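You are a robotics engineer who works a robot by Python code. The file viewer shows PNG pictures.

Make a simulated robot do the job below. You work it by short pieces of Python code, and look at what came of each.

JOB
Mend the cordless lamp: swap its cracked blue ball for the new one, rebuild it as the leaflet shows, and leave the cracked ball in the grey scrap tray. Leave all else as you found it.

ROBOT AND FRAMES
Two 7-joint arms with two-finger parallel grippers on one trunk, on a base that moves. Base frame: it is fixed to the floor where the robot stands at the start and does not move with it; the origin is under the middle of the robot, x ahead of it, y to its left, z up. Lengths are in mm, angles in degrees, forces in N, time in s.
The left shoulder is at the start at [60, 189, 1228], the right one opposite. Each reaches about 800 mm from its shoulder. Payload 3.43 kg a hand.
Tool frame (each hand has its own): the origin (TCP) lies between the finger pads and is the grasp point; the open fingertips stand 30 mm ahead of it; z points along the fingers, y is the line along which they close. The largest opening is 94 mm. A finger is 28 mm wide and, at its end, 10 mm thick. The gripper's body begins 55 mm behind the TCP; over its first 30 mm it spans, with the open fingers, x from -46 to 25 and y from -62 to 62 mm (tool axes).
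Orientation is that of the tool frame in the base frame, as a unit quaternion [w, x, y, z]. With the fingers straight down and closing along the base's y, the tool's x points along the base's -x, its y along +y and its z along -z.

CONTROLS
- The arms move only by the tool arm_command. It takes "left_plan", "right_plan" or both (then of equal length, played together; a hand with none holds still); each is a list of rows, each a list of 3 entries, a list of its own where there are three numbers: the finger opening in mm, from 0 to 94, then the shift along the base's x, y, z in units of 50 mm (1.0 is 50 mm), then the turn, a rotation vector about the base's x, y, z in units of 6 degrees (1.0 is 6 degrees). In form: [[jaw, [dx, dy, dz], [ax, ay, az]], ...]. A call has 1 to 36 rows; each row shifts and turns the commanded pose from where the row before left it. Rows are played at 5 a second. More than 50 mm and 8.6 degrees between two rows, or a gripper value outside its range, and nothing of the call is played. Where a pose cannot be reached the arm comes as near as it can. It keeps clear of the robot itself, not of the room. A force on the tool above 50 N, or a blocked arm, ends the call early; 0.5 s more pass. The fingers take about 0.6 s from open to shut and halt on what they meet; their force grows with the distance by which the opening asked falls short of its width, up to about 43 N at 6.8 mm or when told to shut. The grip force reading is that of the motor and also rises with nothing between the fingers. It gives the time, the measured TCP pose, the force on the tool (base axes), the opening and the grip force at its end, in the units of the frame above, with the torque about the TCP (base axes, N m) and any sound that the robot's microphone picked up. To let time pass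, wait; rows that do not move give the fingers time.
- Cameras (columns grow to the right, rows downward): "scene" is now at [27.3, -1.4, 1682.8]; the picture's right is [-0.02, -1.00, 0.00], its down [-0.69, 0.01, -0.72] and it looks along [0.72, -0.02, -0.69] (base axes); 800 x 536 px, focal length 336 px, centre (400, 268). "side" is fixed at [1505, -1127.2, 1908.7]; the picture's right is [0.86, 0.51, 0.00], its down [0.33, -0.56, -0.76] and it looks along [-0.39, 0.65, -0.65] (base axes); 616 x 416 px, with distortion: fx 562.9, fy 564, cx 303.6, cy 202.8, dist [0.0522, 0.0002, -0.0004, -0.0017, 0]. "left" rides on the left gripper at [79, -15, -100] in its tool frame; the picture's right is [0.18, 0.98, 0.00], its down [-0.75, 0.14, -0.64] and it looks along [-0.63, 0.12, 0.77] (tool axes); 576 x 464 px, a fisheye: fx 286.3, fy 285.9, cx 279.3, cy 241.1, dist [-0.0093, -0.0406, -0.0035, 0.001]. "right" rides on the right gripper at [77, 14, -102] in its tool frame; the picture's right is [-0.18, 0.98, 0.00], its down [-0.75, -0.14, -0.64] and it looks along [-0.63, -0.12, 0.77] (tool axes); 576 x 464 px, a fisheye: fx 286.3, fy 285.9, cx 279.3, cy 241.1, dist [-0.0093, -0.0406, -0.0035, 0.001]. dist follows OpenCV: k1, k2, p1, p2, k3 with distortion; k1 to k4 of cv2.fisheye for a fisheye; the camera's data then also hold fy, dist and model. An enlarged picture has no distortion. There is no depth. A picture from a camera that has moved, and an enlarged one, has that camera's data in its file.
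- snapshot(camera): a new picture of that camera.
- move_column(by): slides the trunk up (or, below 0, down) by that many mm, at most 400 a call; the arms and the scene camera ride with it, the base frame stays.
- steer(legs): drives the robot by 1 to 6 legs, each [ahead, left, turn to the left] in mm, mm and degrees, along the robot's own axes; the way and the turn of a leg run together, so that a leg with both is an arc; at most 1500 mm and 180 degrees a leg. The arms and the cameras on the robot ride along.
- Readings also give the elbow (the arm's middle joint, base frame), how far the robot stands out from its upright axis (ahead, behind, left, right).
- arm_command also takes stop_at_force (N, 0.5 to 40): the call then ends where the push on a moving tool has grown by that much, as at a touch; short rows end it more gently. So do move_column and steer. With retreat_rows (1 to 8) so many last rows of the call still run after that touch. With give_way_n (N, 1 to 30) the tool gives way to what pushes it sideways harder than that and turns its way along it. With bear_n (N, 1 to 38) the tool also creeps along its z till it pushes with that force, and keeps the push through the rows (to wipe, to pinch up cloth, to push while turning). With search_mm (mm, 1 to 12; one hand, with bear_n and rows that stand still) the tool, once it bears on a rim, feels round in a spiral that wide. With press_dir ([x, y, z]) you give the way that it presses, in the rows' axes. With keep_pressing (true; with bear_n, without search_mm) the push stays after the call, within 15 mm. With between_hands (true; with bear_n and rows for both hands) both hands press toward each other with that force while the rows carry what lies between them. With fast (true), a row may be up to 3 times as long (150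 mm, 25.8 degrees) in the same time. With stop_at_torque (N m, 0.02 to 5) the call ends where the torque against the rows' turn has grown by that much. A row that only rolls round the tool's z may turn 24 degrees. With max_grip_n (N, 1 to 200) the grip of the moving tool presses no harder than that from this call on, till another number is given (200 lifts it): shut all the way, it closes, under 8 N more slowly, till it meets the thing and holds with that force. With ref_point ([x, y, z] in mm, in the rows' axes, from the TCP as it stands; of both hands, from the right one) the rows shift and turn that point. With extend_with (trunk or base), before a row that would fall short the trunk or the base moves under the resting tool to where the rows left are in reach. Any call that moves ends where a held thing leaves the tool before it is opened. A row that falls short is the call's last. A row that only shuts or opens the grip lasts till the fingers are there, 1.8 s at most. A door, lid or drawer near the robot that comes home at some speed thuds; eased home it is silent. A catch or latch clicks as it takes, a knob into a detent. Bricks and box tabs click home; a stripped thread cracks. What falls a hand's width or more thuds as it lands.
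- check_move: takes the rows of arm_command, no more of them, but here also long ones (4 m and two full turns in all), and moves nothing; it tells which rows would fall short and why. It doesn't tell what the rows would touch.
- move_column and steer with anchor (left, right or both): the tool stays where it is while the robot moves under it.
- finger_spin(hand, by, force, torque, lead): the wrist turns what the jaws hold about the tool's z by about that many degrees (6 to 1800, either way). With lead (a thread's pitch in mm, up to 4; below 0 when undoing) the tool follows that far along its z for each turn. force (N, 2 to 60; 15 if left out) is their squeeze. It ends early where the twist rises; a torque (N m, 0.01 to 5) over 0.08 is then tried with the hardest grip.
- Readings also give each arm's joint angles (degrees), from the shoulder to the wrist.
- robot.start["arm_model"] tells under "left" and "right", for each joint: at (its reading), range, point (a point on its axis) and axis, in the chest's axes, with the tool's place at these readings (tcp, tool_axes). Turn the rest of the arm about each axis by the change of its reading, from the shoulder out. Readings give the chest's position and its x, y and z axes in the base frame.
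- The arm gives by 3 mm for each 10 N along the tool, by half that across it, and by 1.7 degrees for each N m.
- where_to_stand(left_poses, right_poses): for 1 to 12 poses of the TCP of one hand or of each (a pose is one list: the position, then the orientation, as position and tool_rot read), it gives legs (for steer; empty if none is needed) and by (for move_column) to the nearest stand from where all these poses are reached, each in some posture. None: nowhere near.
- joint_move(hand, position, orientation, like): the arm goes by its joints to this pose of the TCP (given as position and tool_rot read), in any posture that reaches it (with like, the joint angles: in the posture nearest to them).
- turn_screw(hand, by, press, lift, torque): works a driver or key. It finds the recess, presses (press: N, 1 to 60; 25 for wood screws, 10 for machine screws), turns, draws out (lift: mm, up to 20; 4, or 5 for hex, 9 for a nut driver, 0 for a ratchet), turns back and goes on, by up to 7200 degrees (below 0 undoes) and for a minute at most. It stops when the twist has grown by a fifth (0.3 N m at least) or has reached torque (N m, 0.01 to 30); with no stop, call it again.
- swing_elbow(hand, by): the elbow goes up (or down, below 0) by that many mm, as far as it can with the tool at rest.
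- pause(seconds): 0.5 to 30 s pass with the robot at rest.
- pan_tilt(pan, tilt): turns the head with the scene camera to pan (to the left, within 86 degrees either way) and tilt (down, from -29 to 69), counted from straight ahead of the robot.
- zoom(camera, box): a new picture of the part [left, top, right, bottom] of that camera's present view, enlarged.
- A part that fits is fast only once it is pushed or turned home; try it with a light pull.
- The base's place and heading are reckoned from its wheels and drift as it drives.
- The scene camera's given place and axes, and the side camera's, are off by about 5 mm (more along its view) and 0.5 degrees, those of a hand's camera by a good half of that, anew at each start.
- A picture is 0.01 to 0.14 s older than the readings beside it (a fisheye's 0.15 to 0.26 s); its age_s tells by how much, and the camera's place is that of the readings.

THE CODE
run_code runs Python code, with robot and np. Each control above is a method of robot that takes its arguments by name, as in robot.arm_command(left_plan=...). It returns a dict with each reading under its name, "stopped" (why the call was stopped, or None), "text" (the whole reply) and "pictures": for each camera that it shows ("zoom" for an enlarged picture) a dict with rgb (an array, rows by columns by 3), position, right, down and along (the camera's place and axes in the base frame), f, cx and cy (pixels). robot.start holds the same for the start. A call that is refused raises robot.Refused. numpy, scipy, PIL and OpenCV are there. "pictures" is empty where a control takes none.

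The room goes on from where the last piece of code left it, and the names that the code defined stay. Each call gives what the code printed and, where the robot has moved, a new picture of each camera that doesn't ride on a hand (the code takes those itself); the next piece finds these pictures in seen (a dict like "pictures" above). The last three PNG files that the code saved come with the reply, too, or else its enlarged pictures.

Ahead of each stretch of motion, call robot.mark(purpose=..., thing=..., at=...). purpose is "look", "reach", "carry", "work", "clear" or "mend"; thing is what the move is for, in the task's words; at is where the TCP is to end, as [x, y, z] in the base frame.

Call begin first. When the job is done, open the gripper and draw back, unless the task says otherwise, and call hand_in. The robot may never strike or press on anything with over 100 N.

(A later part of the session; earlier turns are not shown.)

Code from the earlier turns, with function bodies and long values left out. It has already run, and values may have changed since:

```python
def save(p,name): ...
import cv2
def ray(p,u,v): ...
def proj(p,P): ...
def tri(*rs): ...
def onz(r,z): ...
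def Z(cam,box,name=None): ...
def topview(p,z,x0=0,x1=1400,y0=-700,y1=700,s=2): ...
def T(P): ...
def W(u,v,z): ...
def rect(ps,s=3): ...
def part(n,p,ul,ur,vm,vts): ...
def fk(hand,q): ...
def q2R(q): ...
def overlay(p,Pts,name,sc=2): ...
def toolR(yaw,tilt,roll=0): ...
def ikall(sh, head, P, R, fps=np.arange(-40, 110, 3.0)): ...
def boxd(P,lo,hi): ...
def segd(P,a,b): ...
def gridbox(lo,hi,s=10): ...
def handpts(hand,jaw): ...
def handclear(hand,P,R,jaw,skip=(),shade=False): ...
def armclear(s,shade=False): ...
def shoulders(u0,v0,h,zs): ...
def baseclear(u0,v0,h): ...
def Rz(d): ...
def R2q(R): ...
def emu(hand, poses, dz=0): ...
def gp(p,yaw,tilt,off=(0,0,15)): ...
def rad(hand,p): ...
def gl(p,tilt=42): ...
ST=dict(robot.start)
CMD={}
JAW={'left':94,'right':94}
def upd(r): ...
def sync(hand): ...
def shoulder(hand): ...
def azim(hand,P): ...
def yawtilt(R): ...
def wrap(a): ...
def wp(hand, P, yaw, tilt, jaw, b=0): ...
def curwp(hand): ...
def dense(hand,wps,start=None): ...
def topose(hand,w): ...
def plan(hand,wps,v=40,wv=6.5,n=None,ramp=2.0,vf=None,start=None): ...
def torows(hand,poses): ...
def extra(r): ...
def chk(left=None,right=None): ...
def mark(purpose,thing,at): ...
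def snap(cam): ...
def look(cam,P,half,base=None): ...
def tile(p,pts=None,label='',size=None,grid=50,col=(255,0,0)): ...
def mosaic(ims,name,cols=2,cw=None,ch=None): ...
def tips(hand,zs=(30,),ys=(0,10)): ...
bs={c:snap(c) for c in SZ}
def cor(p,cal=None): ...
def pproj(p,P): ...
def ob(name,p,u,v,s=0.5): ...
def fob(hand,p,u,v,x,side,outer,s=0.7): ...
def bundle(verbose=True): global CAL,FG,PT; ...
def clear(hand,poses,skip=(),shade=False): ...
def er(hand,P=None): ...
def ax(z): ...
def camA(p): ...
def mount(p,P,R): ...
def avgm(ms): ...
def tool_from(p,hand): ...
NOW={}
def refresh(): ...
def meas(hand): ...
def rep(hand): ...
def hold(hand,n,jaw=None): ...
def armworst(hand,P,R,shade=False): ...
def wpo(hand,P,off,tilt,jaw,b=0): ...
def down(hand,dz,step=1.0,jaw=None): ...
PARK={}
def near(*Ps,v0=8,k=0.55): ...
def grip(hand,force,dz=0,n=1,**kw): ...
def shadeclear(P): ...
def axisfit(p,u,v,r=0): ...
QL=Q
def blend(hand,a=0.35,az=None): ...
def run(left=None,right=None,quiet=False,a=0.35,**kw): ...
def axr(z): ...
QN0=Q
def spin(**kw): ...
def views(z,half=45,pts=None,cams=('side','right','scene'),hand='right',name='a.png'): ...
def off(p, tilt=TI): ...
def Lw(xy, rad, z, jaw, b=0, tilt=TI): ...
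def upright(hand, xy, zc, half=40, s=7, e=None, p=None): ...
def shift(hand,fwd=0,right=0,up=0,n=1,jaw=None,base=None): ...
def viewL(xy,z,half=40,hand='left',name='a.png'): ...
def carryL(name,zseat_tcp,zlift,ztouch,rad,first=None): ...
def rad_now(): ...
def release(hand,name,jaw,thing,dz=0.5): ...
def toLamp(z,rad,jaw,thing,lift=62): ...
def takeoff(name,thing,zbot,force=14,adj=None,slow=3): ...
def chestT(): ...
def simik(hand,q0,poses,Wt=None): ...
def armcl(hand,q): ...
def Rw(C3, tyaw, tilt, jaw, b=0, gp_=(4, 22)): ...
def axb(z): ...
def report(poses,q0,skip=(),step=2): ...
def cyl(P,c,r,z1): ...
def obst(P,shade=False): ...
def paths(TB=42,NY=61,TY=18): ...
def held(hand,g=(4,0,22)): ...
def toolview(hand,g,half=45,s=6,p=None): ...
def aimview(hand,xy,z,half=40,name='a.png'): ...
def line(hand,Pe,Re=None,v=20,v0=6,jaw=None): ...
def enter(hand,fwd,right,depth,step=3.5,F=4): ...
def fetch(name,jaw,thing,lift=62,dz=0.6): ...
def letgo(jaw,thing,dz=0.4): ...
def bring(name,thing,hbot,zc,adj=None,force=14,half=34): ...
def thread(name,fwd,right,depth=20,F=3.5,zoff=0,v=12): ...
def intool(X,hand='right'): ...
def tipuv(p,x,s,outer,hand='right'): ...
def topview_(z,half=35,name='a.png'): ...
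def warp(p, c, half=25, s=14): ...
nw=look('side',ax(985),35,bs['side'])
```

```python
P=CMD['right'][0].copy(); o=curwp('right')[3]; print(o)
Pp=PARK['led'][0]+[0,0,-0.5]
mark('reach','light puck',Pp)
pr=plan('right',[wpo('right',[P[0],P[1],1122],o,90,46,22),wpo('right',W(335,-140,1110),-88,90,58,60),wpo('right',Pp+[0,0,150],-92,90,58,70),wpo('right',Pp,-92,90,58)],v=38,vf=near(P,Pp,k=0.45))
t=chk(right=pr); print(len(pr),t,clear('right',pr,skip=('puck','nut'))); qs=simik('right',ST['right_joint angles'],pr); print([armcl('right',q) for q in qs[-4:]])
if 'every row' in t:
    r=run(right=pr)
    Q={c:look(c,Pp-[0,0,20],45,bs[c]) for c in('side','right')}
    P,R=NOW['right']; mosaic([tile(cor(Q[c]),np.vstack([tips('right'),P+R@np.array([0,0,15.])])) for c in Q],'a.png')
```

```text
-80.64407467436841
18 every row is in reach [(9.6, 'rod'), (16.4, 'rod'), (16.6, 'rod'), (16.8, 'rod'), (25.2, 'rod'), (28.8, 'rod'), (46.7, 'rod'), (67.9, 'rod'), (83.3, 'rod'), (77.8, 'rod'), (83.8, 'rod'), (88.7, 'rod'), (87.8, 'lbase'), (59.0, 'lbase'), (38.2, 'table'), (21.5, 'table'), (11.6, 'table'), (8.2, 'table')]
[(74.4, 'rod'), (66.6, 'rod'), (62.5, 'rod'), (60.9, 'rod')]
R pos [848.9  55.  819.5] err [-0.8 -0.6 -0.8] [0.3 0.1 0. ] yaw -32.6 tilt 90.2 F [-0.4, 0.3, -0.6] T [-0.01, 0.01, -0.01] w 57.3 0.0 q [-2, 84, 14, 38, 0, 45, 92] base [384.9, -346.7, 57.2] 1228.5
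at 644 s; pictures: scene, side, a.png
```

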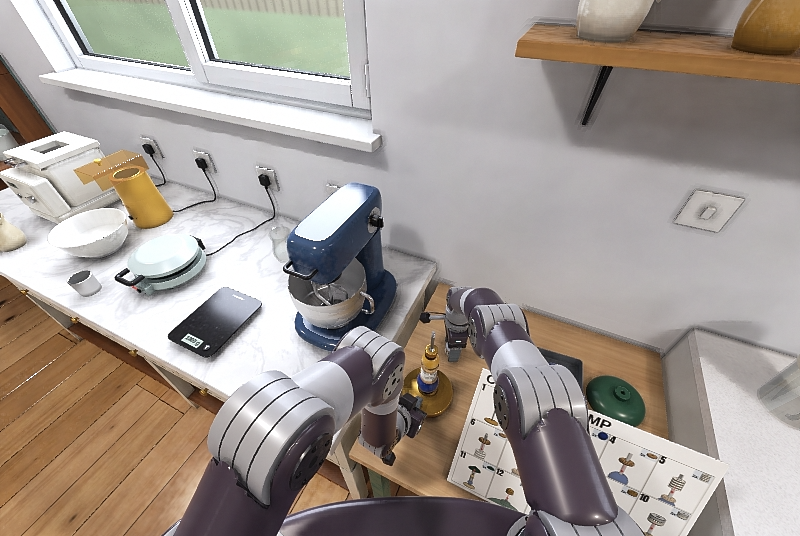

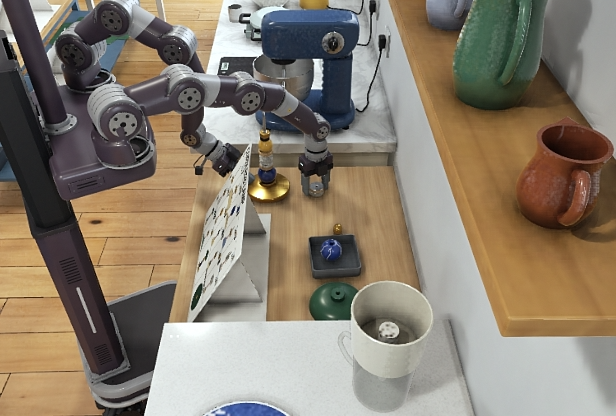

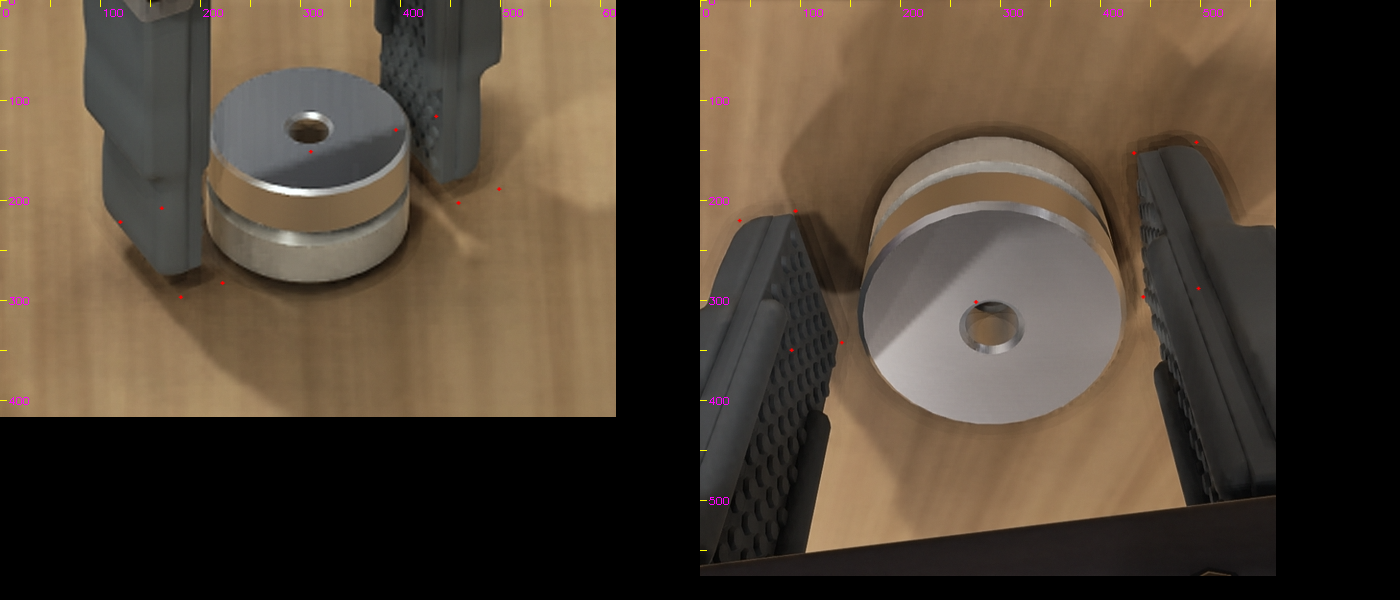

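```python
for x in(14,-14):
    for s in(-1,1): print(x,s,[tipuv(Q['side'],x,s,o).tolist() for o in(0,1)])
X,e=tri(ray(cor(Q['right']),292,327),ray(cor(Q['side']),309+16,127+22)); d=intool(X); print(d,e,'dia',267*pproj(cor(Q['right']),X)[1]/Q['right']['f'])
if abs(d[0])<6 and abs(d[1])<5:
    rows=shift('right',fwd=-float(d[0]),right=-float(d[1])); r=run(right=rows+[(rows[-1][0],rows[-1][1],0)]*2,max_grip_n=25)
    P=CMD['right'][0].copy(); AXR=np.array([708.8,-5.8])
    e=wpo('right',axr(1062+39.5+7),-100,90,0)
    pr=plan('right',[wpo('right',P+[0,0,150],-92,90,0,70),wpo('right',W(330,-138,1120),-95,90,0,55),wpo('right',axr(1130),-100,90,0,18),e],v=36,vf=near(P,e[:3],k=0.4))
    t=chk(right=pr); print(len(pr),t,[c[0] for c in clear('right',pr,skip=('puck','nut'))])
    if 'every row' in t:
        mark('carry','light puck',axr(1043)); r=run(right=pr); Q=topview_(1066,42)
```

```text
14 -1 [[160.2, 207.0], [120.4, 220.4]]
14 1 [[398.6, 127.2], [437.4, 114.2]]
-14 -1 [[218.9, 279.2], [178.8, 292.8]]
-14 1 [[459.1, 197.7], [498.2, 184.5]]
[-3.6  1.9 12.5] [0.2, 0.2] dia 43.51135299764457
R pos [852.9  53.2 819.4] err [-0.6 -1.8 -0.6] [-0.1  0.   0. ] yaw -32.5 tilt 90.0 F [-0.5, -0.7, 0.1] T [-0.01, 0.0, 0.03] w 44.7 25.6 q [-2, 84, 13, 37, 0, 46, 92] base [384.9, -346.6, 57.2] 1228.5
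17 every row is in reach [11.3, 21.7, 38.5, 63.5, 94.0, 91.7, 86.5, 78.8, 79.3, 92.2, 74.3, 49.9, 33.7, 31.6, 24.6, 15.1, 11.7]
R pos [ 708.5   -5.1 1108.4] err [-0.3  0.7 -0.1] [ 0.1 -0.2 -0.1] yaw -28.1 tilt 89.8 F [-0.2, -0.4, -1.1] T [0.01, -0.02, 0.01] w 44.7 24.9 q [-15, 21, 25, 88, 0, 46, 100] base [384.9, -346.6, 57.2] 1242.7
{'right': np.float64(6.54), 'side': np.float64(5.16), 'scene': np.float64(6.75)}
at 649 s; pictures: scene, side, a.png
```

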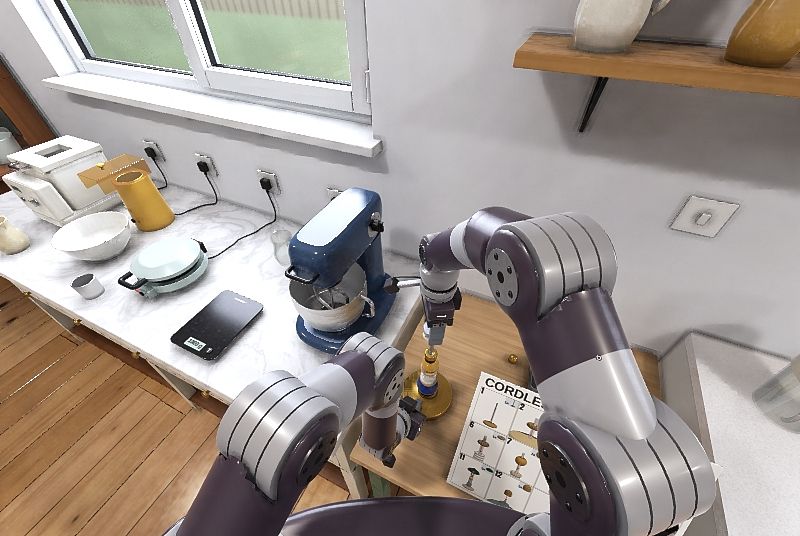

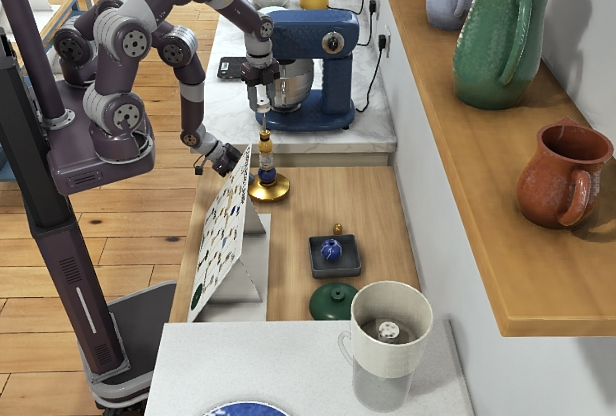

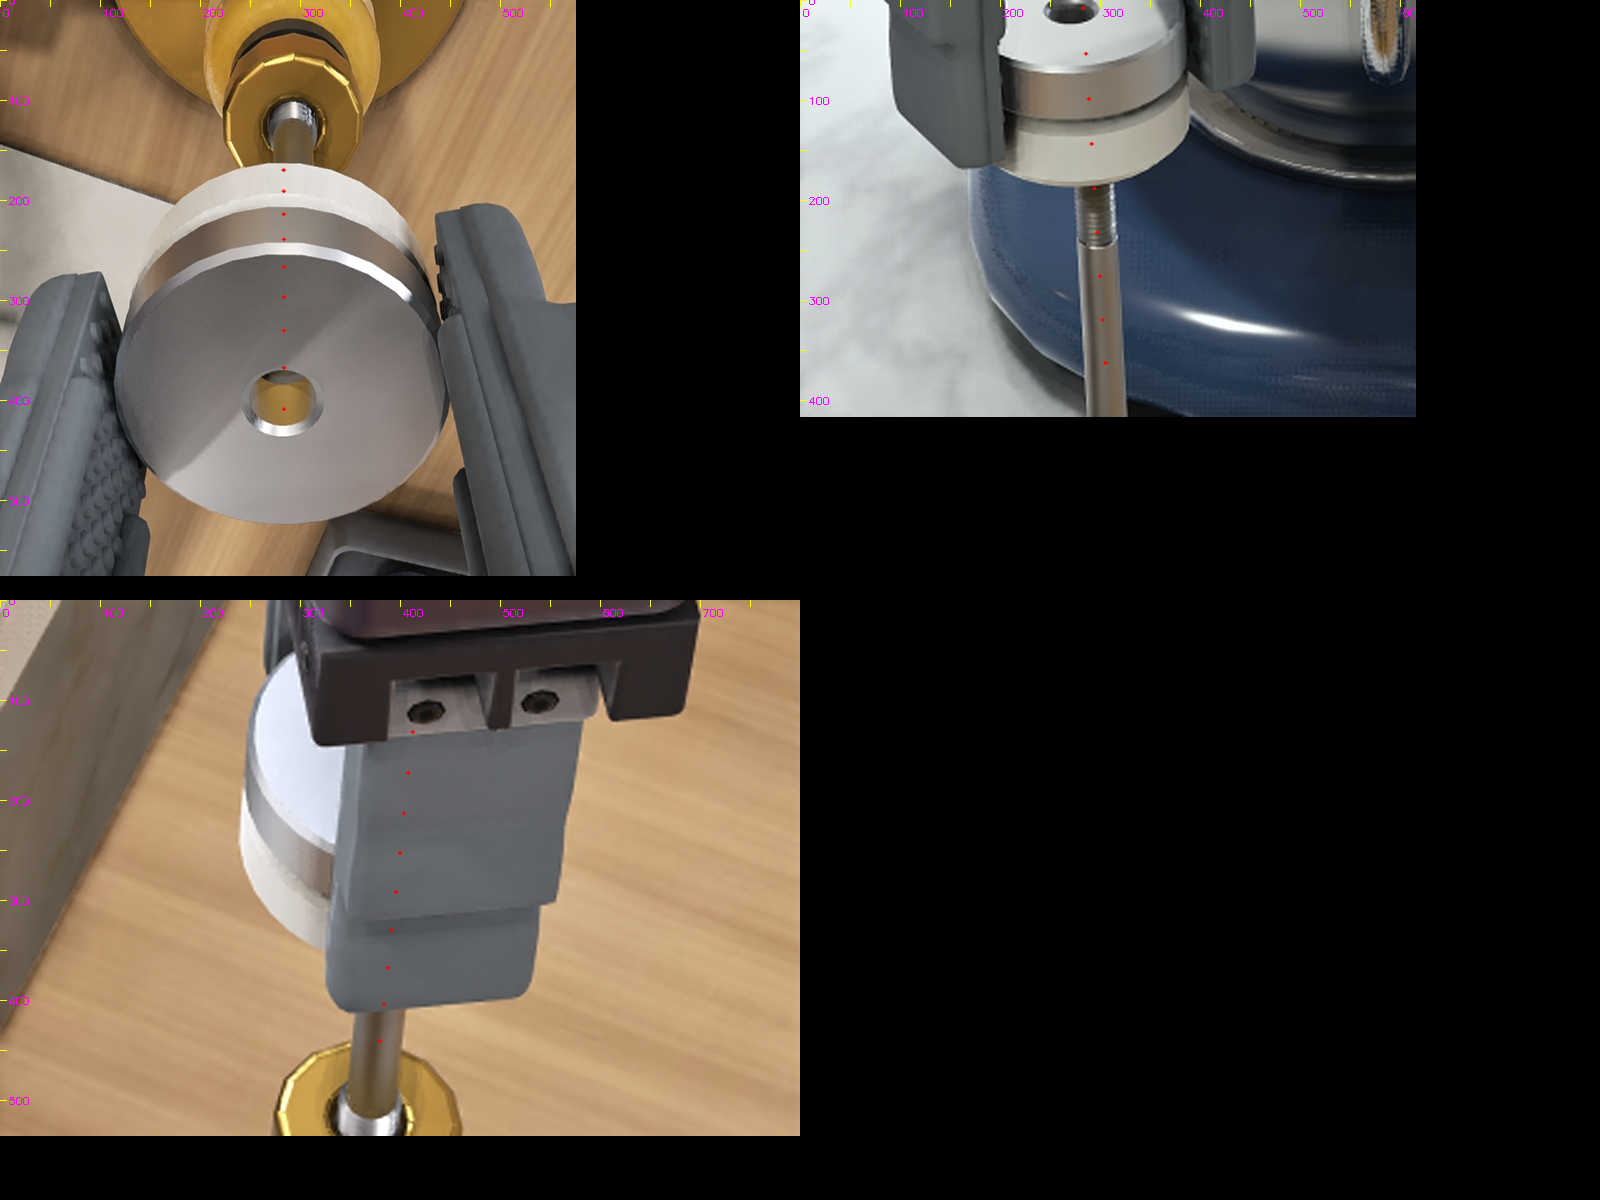

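```python
def enterxy(hand,dxy,depth,step=2.5,F=5):
    P,R=CMD[hand]; P1=P+[dxy[0],dxy[1],-1.5]; n=int(np.ceil((depth-1.5)/step))
    rows=[(P+[dxy[0]*.6,dxy[1]*.6,-0.5],R,JAW[hand]),(P1,R,JAW[hand])]+[(P1-[0,0,(depth-1.5)*(i+1)/n],R,JAW[hand]) for i in range(n)]
    return run(**{hand:rows},stop_at_force=F,a=0.15)
r=enterxy('right',(2.45,0.65),24,F=6)
if not r['stopped']:
    r=run(right=down('right',34,4),stop_at_force=8,a=0.15)
Q=topview_(NOW['right'][0][2]-35,42)
```

```text
R pos [ 709.8   -5.3 1084.7] err [-1.4 -0.4  0.2] [ 0.  -0.1 -0.1] yaw -28.1 tilt 89.9 F [0.4, -0.6, 0.4] T [-0.01, 0.01, -0.02] w 44.7 24.9 q [-14, 23, 27, 87, 0, 43, 100] base [384.9, -346.6, 57.2] 1242.7
R pos [ 710.2   -5.9 1048.8] err [-0.8 -1.  -1.7] [ 0.1 -0.  -0. ] yaw -28.1 tilt 89.9 F [-0.1, 0.7, -0.5] T [0.01, -0.01, 0.01] w 44.7 25.3 q [-14, 27, 29, 87, 0, 38, 100] base [384.9, -346.6, 57.2] 1242.7
{'right': np.float64(6.46), 'side': np.float64(5.05), 'scene': np.float64(6.82)}
at 654 s; pictures: scene, side, a.png
```

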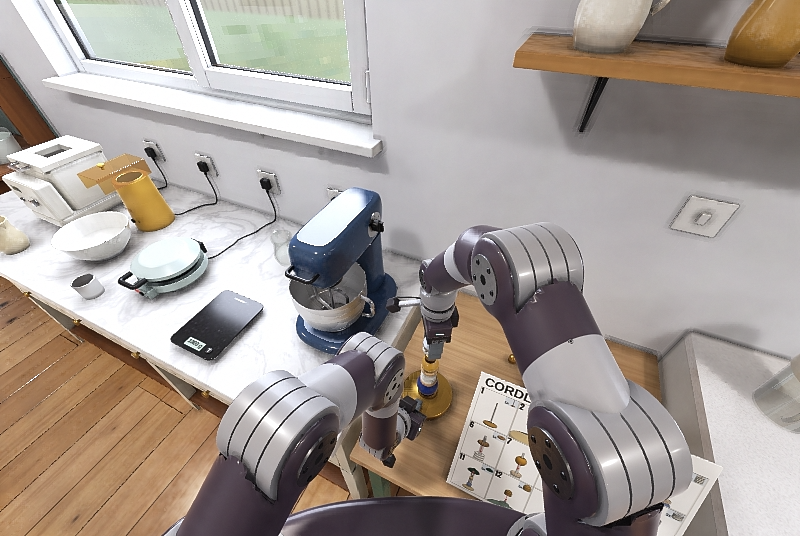

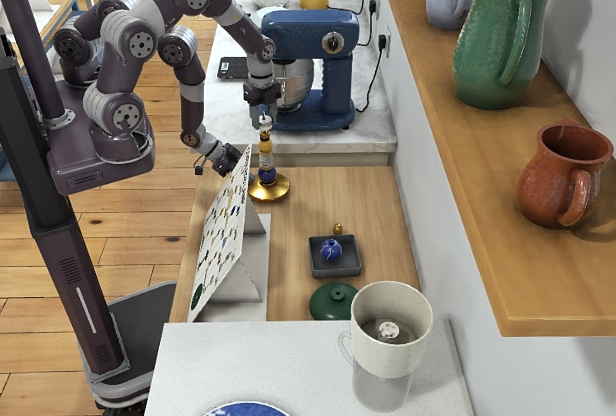

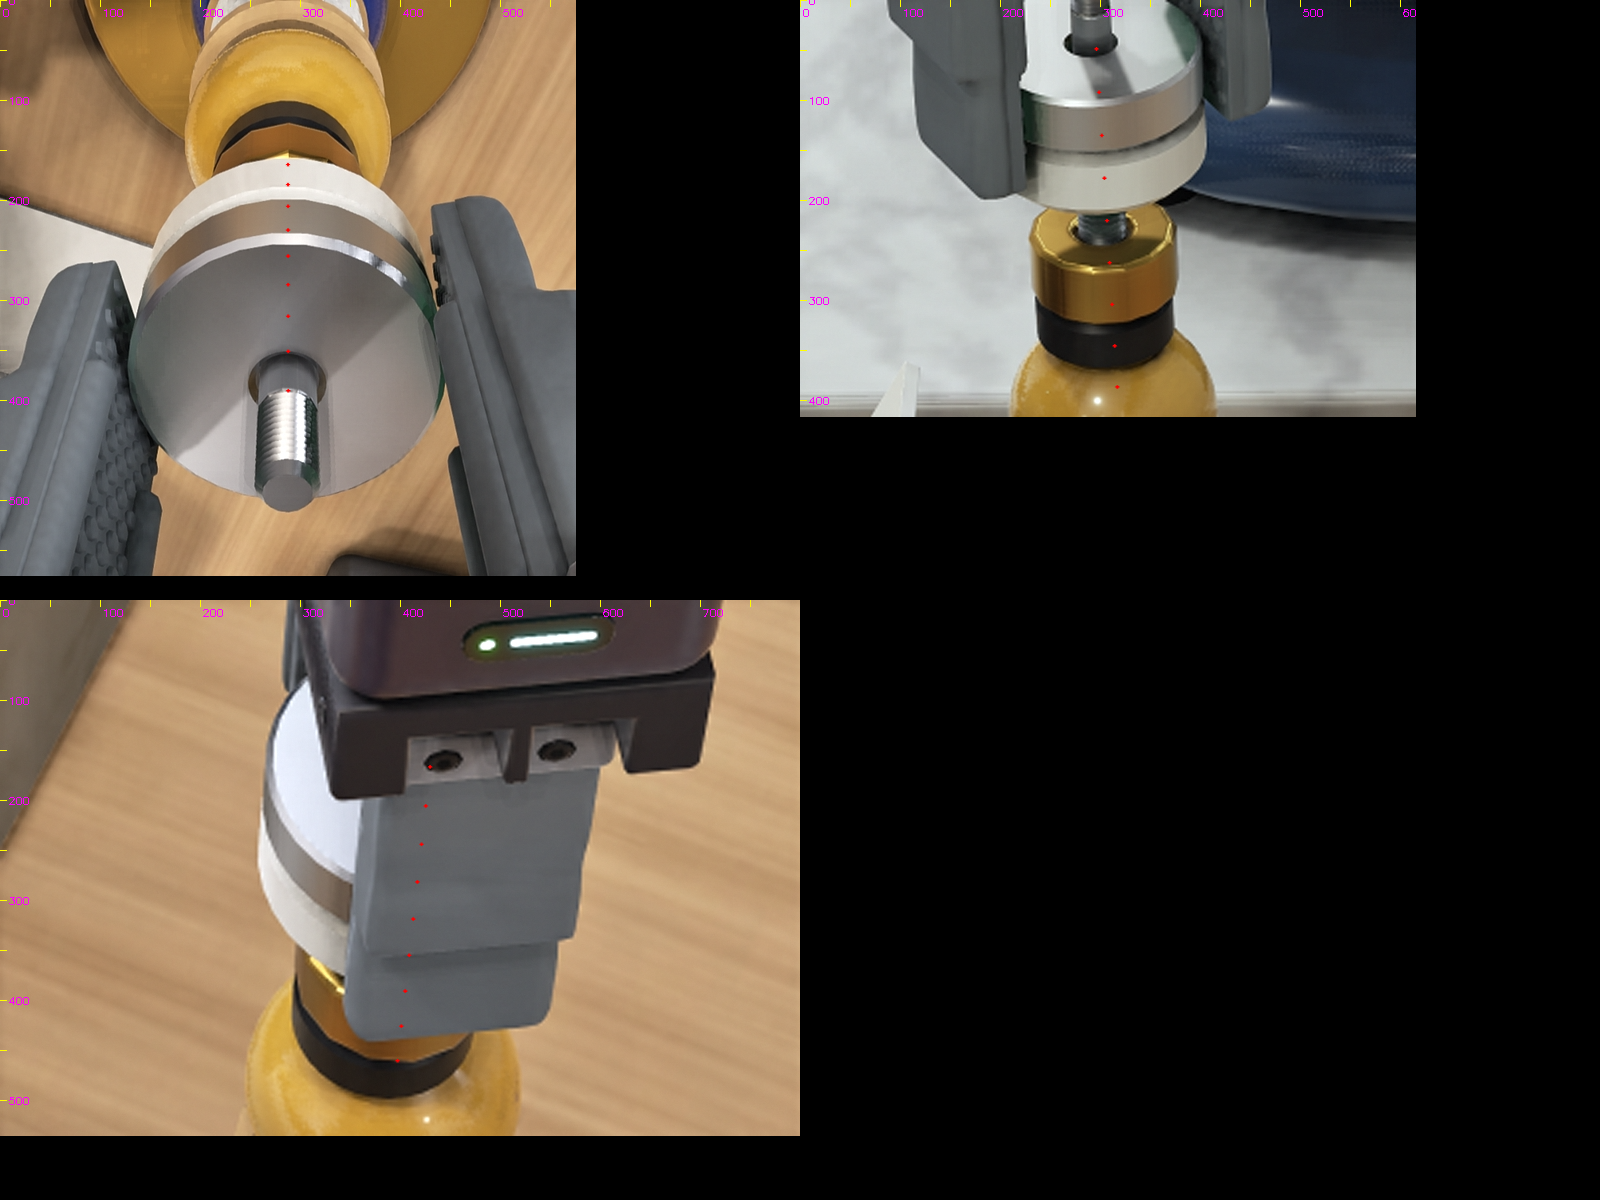

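```python
mark('work','light puck (press home)',axr(1041))
r=run(right=down('right',19,1.2),stop_at_force=20,a=0.15)
nw=look('side',ax(1015),45,bs['side'])
mosaic([warp(p,ax(1015),36,9) for p in(QL['side'],nw)],'a.png',cols=2,cw=655,ch=650)
```

```text
>> ['heard: snap', 'stopped in row 16 (right hand): the force on the tool changed by as much as was asked; the commanded pose now ']
R pos [ 710.9   -5.  1040. ] err [0.1 0.1 8.8] [ 0.1 -0.1 -0.1] yaw -28.2 tilt 89.9 F [0.4, -0.8, 5.8] T [-0.06, -0.06, -0.01] w 44.7 25.5 q [-14, 28, 29, 86, 0, 37, 100] base [384.9, -346.7, 57.2] 1242.6
at 658 s; pictures: scene, side, a.png
```

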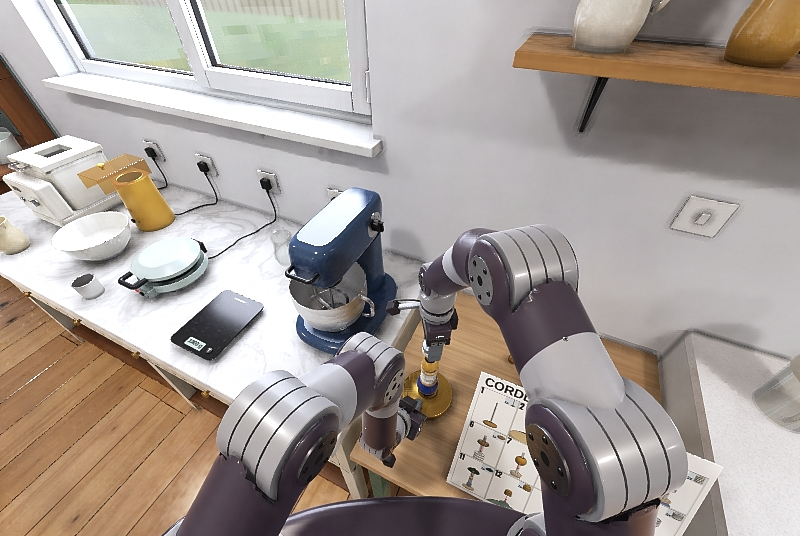

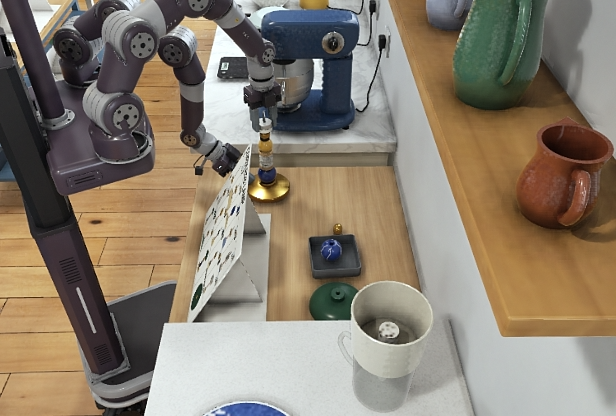

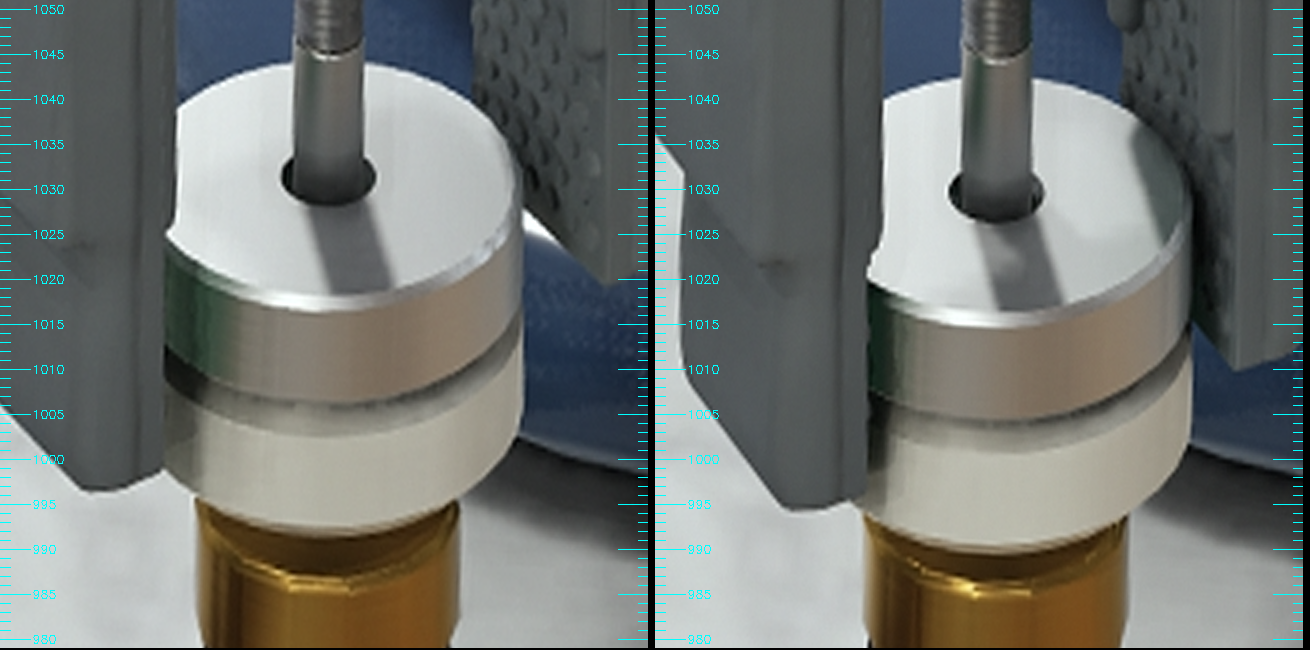

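```python
rows=shift('right',up=2.7,n=4); r=run(right=rows+[rows[-1]]*3,a=0.0)
nw2=look('side',ax(1015),45,bs['side'])
mosaic([warp(p,ax(1015),36,9) for p in(nw,nw2)],'a.png',cols=2,cw=655,ch=650)
```

```text
R pos [ 709.5   -4.  1041.4] err [-1.4  1.1 -1.3] [ 0.1 -0.2 -0.1] yaw -28.2 tilt 89.8 F [-0.8, -0.7, 0.9] T [-0.01, -0.04, 0.0] w 44.7 25.3 q [-14, 28, 29, 86, 0, 37, 100] base [384.9, -346.6, 57.2] 1242.7
at 659 s; pictures: scene, side, a.png
```

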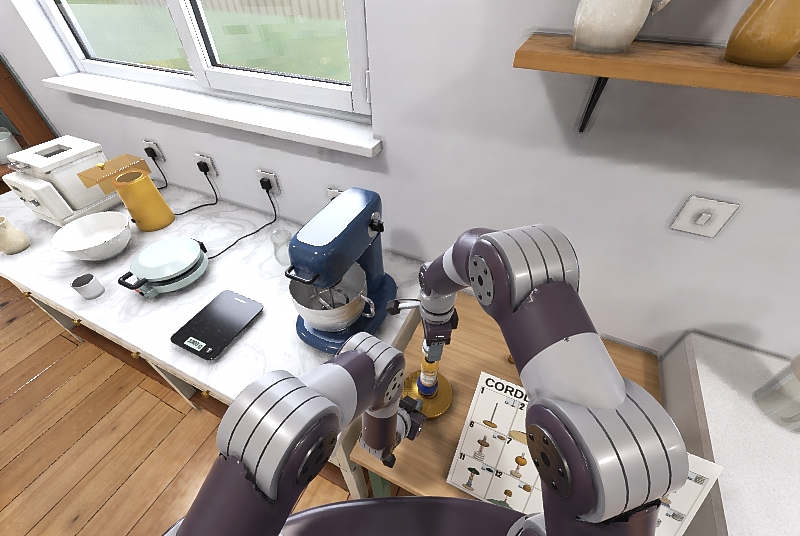

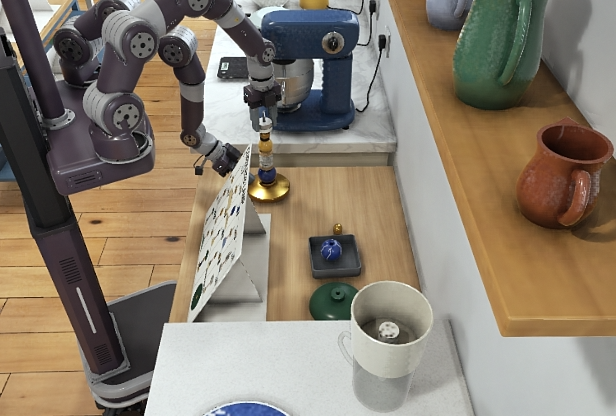

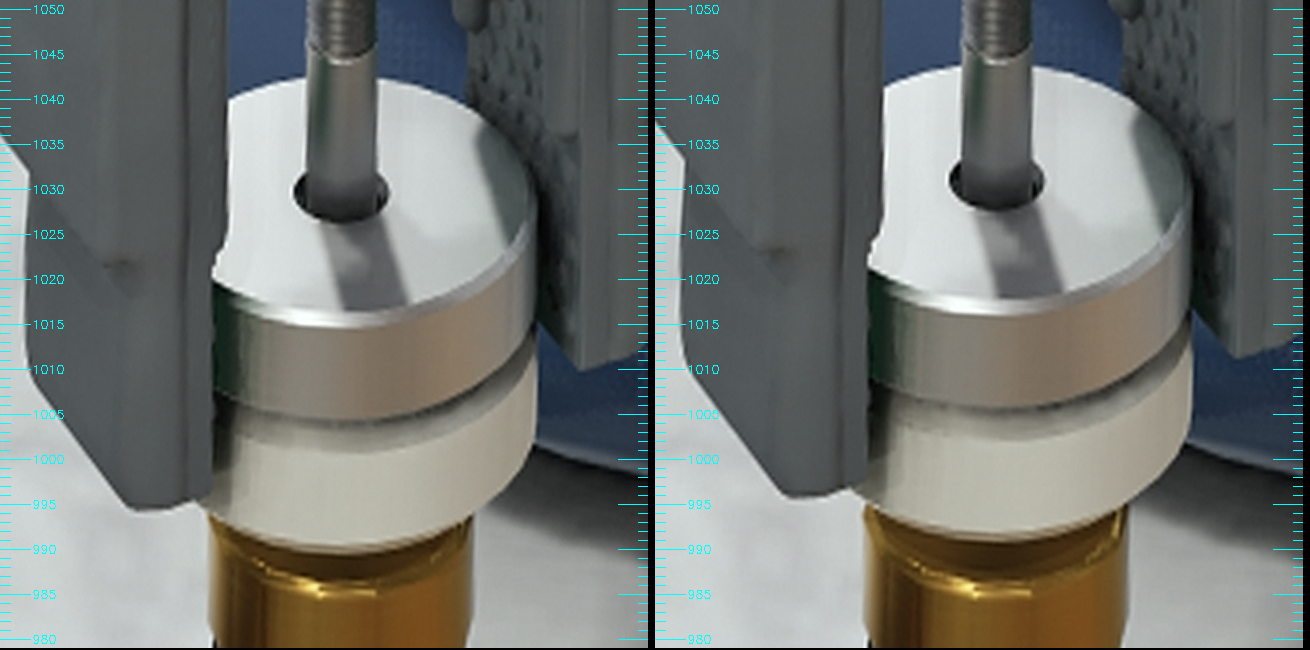

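```python
rows=shift('right',up=1.7,n=3); r=run(right=rows+[rows[-1]]*4,a=0.0)
nw3=look('side',ax(1015),45,bs['side'])
mosaic([warp(p,ax(1015),36,9) for p in(nw2,nw3)],'a.png',cols=2,cw=655,ch=650)
```

```text
R pos [ 709.4   -3.9 1041.4] err [-1.4  1.2 -3. ] [ 0.1 -0.2 -0.1] yaw -28.2 tilt 89.8 F [-1.6, -1.9, -4.4] T [-0.01, -0.02, 0.02] w 44.7 25.1 q [-14, 28, 29, 86, 0, 37, 100] base [384.9, -346.7, 57.2] 1243.2
at 661 s; pictures: scene, side, a.png
```

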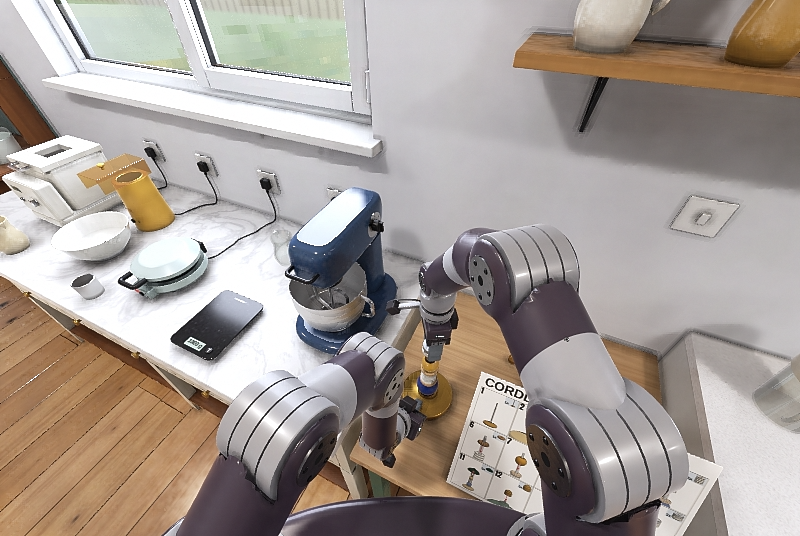

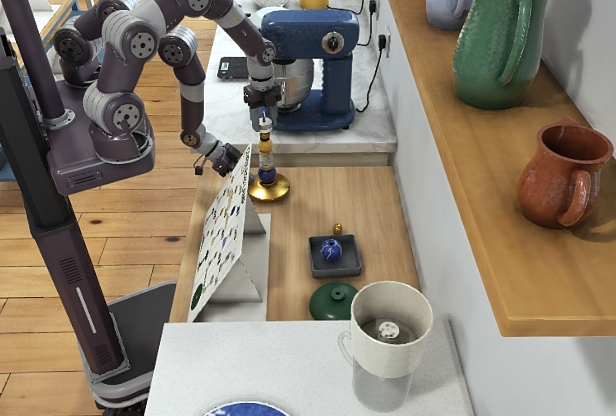

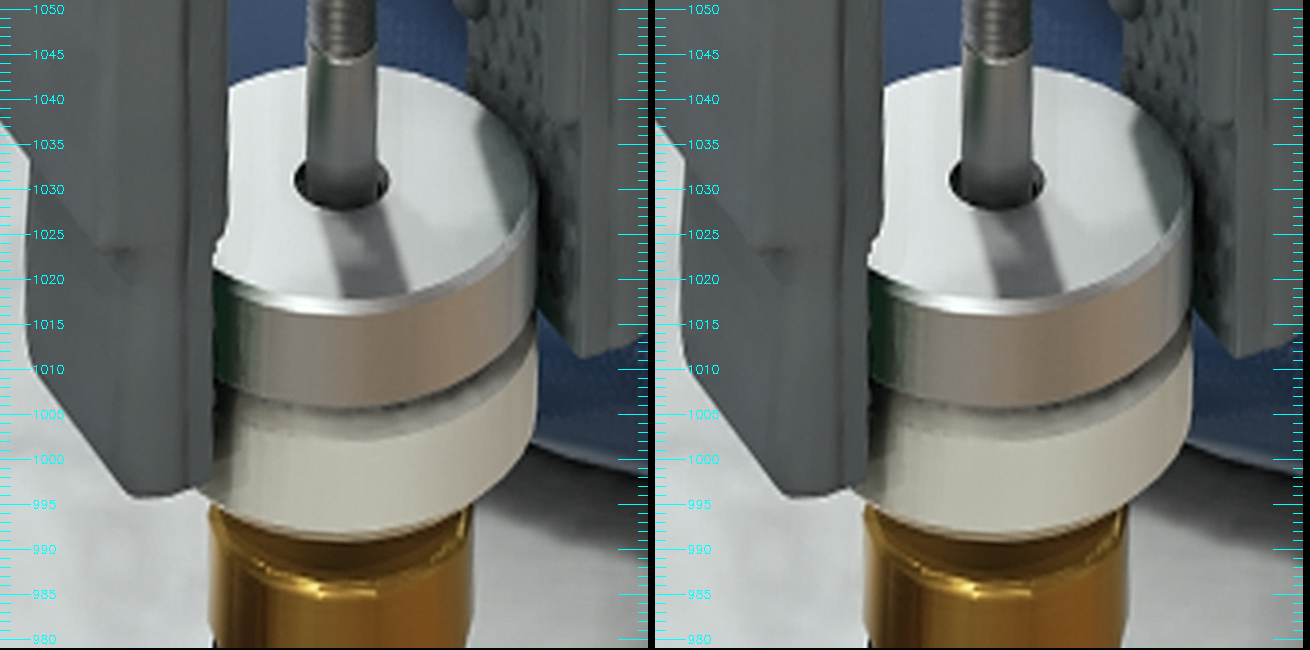

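```python
mark('clear','light puck',axr(1125))
r=run(right=hold('right',2,58),quiet=True)
P=CMD['right'][0].copy(); o=curwp('right')[3]
Rs=toolR(azim('right',PARK['shade'][0])-95,90); Ps=PARK['shade'][0]+Rs@np.array([-2.5,1.3,0])+[0,0,0.5]
mark('reach','shade',Ps)
pr=plan('right',[wpo('right',[P[0],P[1],1128],o,90,58,25),wpo('right',W(285,-230,1130),-97,90,56,60),wpo('right',W(350,-440,1080),-95,90,54,90),wpo('right',Ps+[0,0,90],-95,90,52,60),wpo('right',Ps,-95,90,52)],v=40,vf=near(P,Ps,k=0.5))
t=chk(right=pr); print(len(pr),t,[c[0] for c in clear('right',pr,skip=('puck','nut','shadeP'))])
if 'every row' in t:
    r=run(right=pr)
    Q={c:look(c,Ps-[0,0,25],45,bs[c]) for c in('side','right')}
    P,R=NOW['right']; mosaic([tile(cor(Q[c]),np.vstack([tips('right'),P+R@np.array([0,0,21.])])) for c in Q],'a.png')
    for x in(14,-14):
        for s in(-1,1): print(x,s,[tipuv(Q['side'],x,s,o).tolist() for o in(0,1)])
```

```text
23 every row is in reach [22.6, 22.6, 22.6, 28.1, 44.5, 66.1, 64.7, 67.7, 73.3, 80.2, 88.2, 96.6, 107.0, 117.9, 117.5, 121.8, 131.4, 116.8, 93.9, 72.7, 53.8, 43.1, 39.7]
R pos [1115.1 -315.4  851.1] err [-0.2 -1.6 -0.6] [0.1 0.1 0.1] yaw -85.7 tilt 90.1 F [-0.4, -0.2, -0.2] T [0.02, -0.02, 0.01] w 52.1 0.0 q [48, 86, 10, 35, 0, 49, 95] base [384.9, -346.7, 57.2] 1242.9
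14 -1 [[239.2, 101.7], [198.0, 86.5]]
14 1 [[470.5, 186.5], [513.1, 202.0]]
-14 -1 [[187.2, 191.3], [145.5, 175.7]]
-14 1 [[420.9, 278.4], [463.9, 294.4]]
at 667 s; pictures: scene, side, a.png
```

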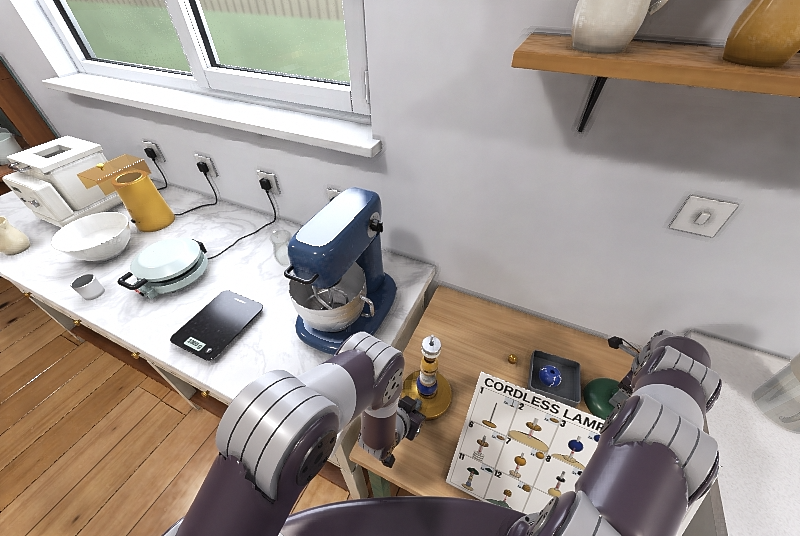

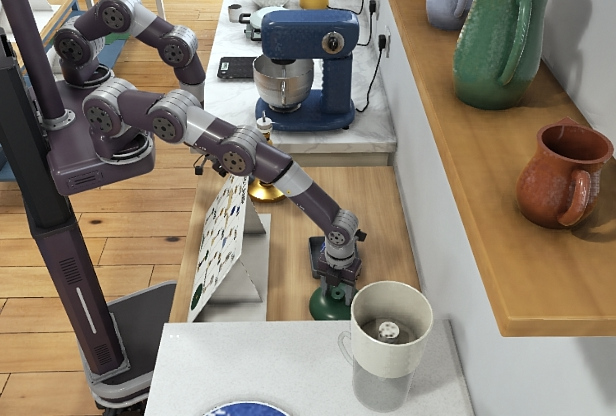

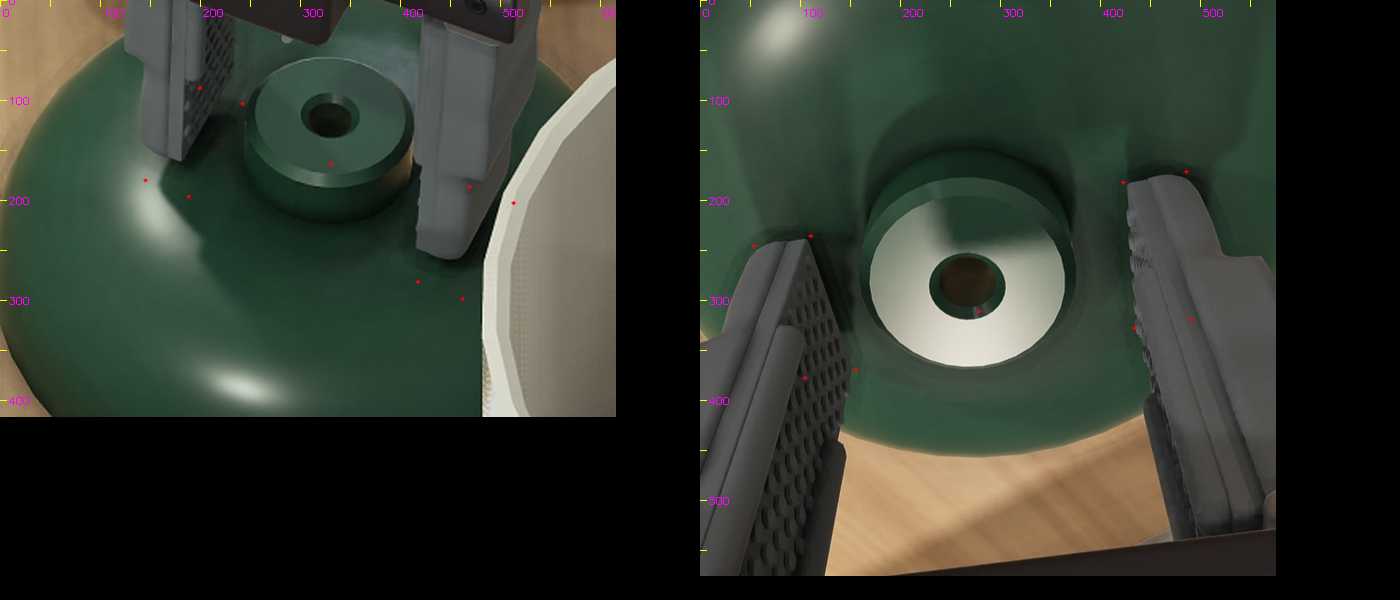

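```python
X,e=tri(ray(cor(Q['right']),267,286),ray(cor(Q['side']),336,145.5)); d=intool(X); print(d,e,'dia',217*pproj(cor(Q['right']),X)[1]/Q['right']['f'])
if abs(d[0])<7 and abs(d[1])<5:
    rows=shift('right',fwd=-float(d[0]),right=-float(d[1]),up=min(0,-float(d[2]-21)),n=2); r=run(right=rows+[(rows[-1][0],rows[-1][1],0)]*2,max_grip_n=25)
    P=CMD['right'][0].copy(); AXR=np.array([710.3,-5.2])
    e=wpo('right',axr(1112),-100,90,0)
    pr=plan('right',[wpo('right',P+[0,0,100],-95,90,0,50),wpo('right',W(375,-545,1070),-95,90,0,90),wpo('right',W(295,-290,1158),-97,90,0,80),wpo('right',axr(1168),-100,90,0,25),e],v=36,vf=near(P,e[:3],k=0.3))
    t=chk(right=pr); print(len(pr),t,[shadeclear(p[0])[0] for p in pr])
    if 'every row' in t and 34<ST['right_grip_width']<39:
        mark('carry','shade',axr(1071)); r=run(right=pr); Q=topview_(1070,50)
```

```text
[ 5.  -0.9 21. ] [0.1, 0.1] dia 35.210249585986034
R pos [1113.9 -311.9  850.8] err [-0.  -2.4 -0.7] [0.1 0.  0. ] yaw -85.8 tilt 90.2 F [0.3, -0.1, -0.1] T [0.0, 0.02, 0.0] w 36.3 25.0 q [48, 85, 10, 36, 0, 49, 95] base [384.9, -346.6, 57.2] 1242.9
27 every row is in reach [-1, 0, 0, 0, 24, 57, 91, 123, 128, 108, 92, 78, 66, 56, 47, 42, 40, 39, 40, 25, 31, 51, 60, 54, 51, 51, 51]
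R pos [ 710.3   -4.9 1113.6] err [-0.   0.3  1.6] [ 0.1 -0.3  0.2] yaw -27.8 tilt 89.8 F [0.3, -0.1, -1.5] T [-0.01, 0.0, 0.02] w 36.3 25.4 q [-14, 20, 26, 87, 0, 47, 100] base [384.9, -346.6, 57.2] 1243.6
{'right': np.float64(5.28), 'side': np.float64(4.28), 'scene': np.float64(5.67)}
at 677 s; pictures: scene, side, a.png
```

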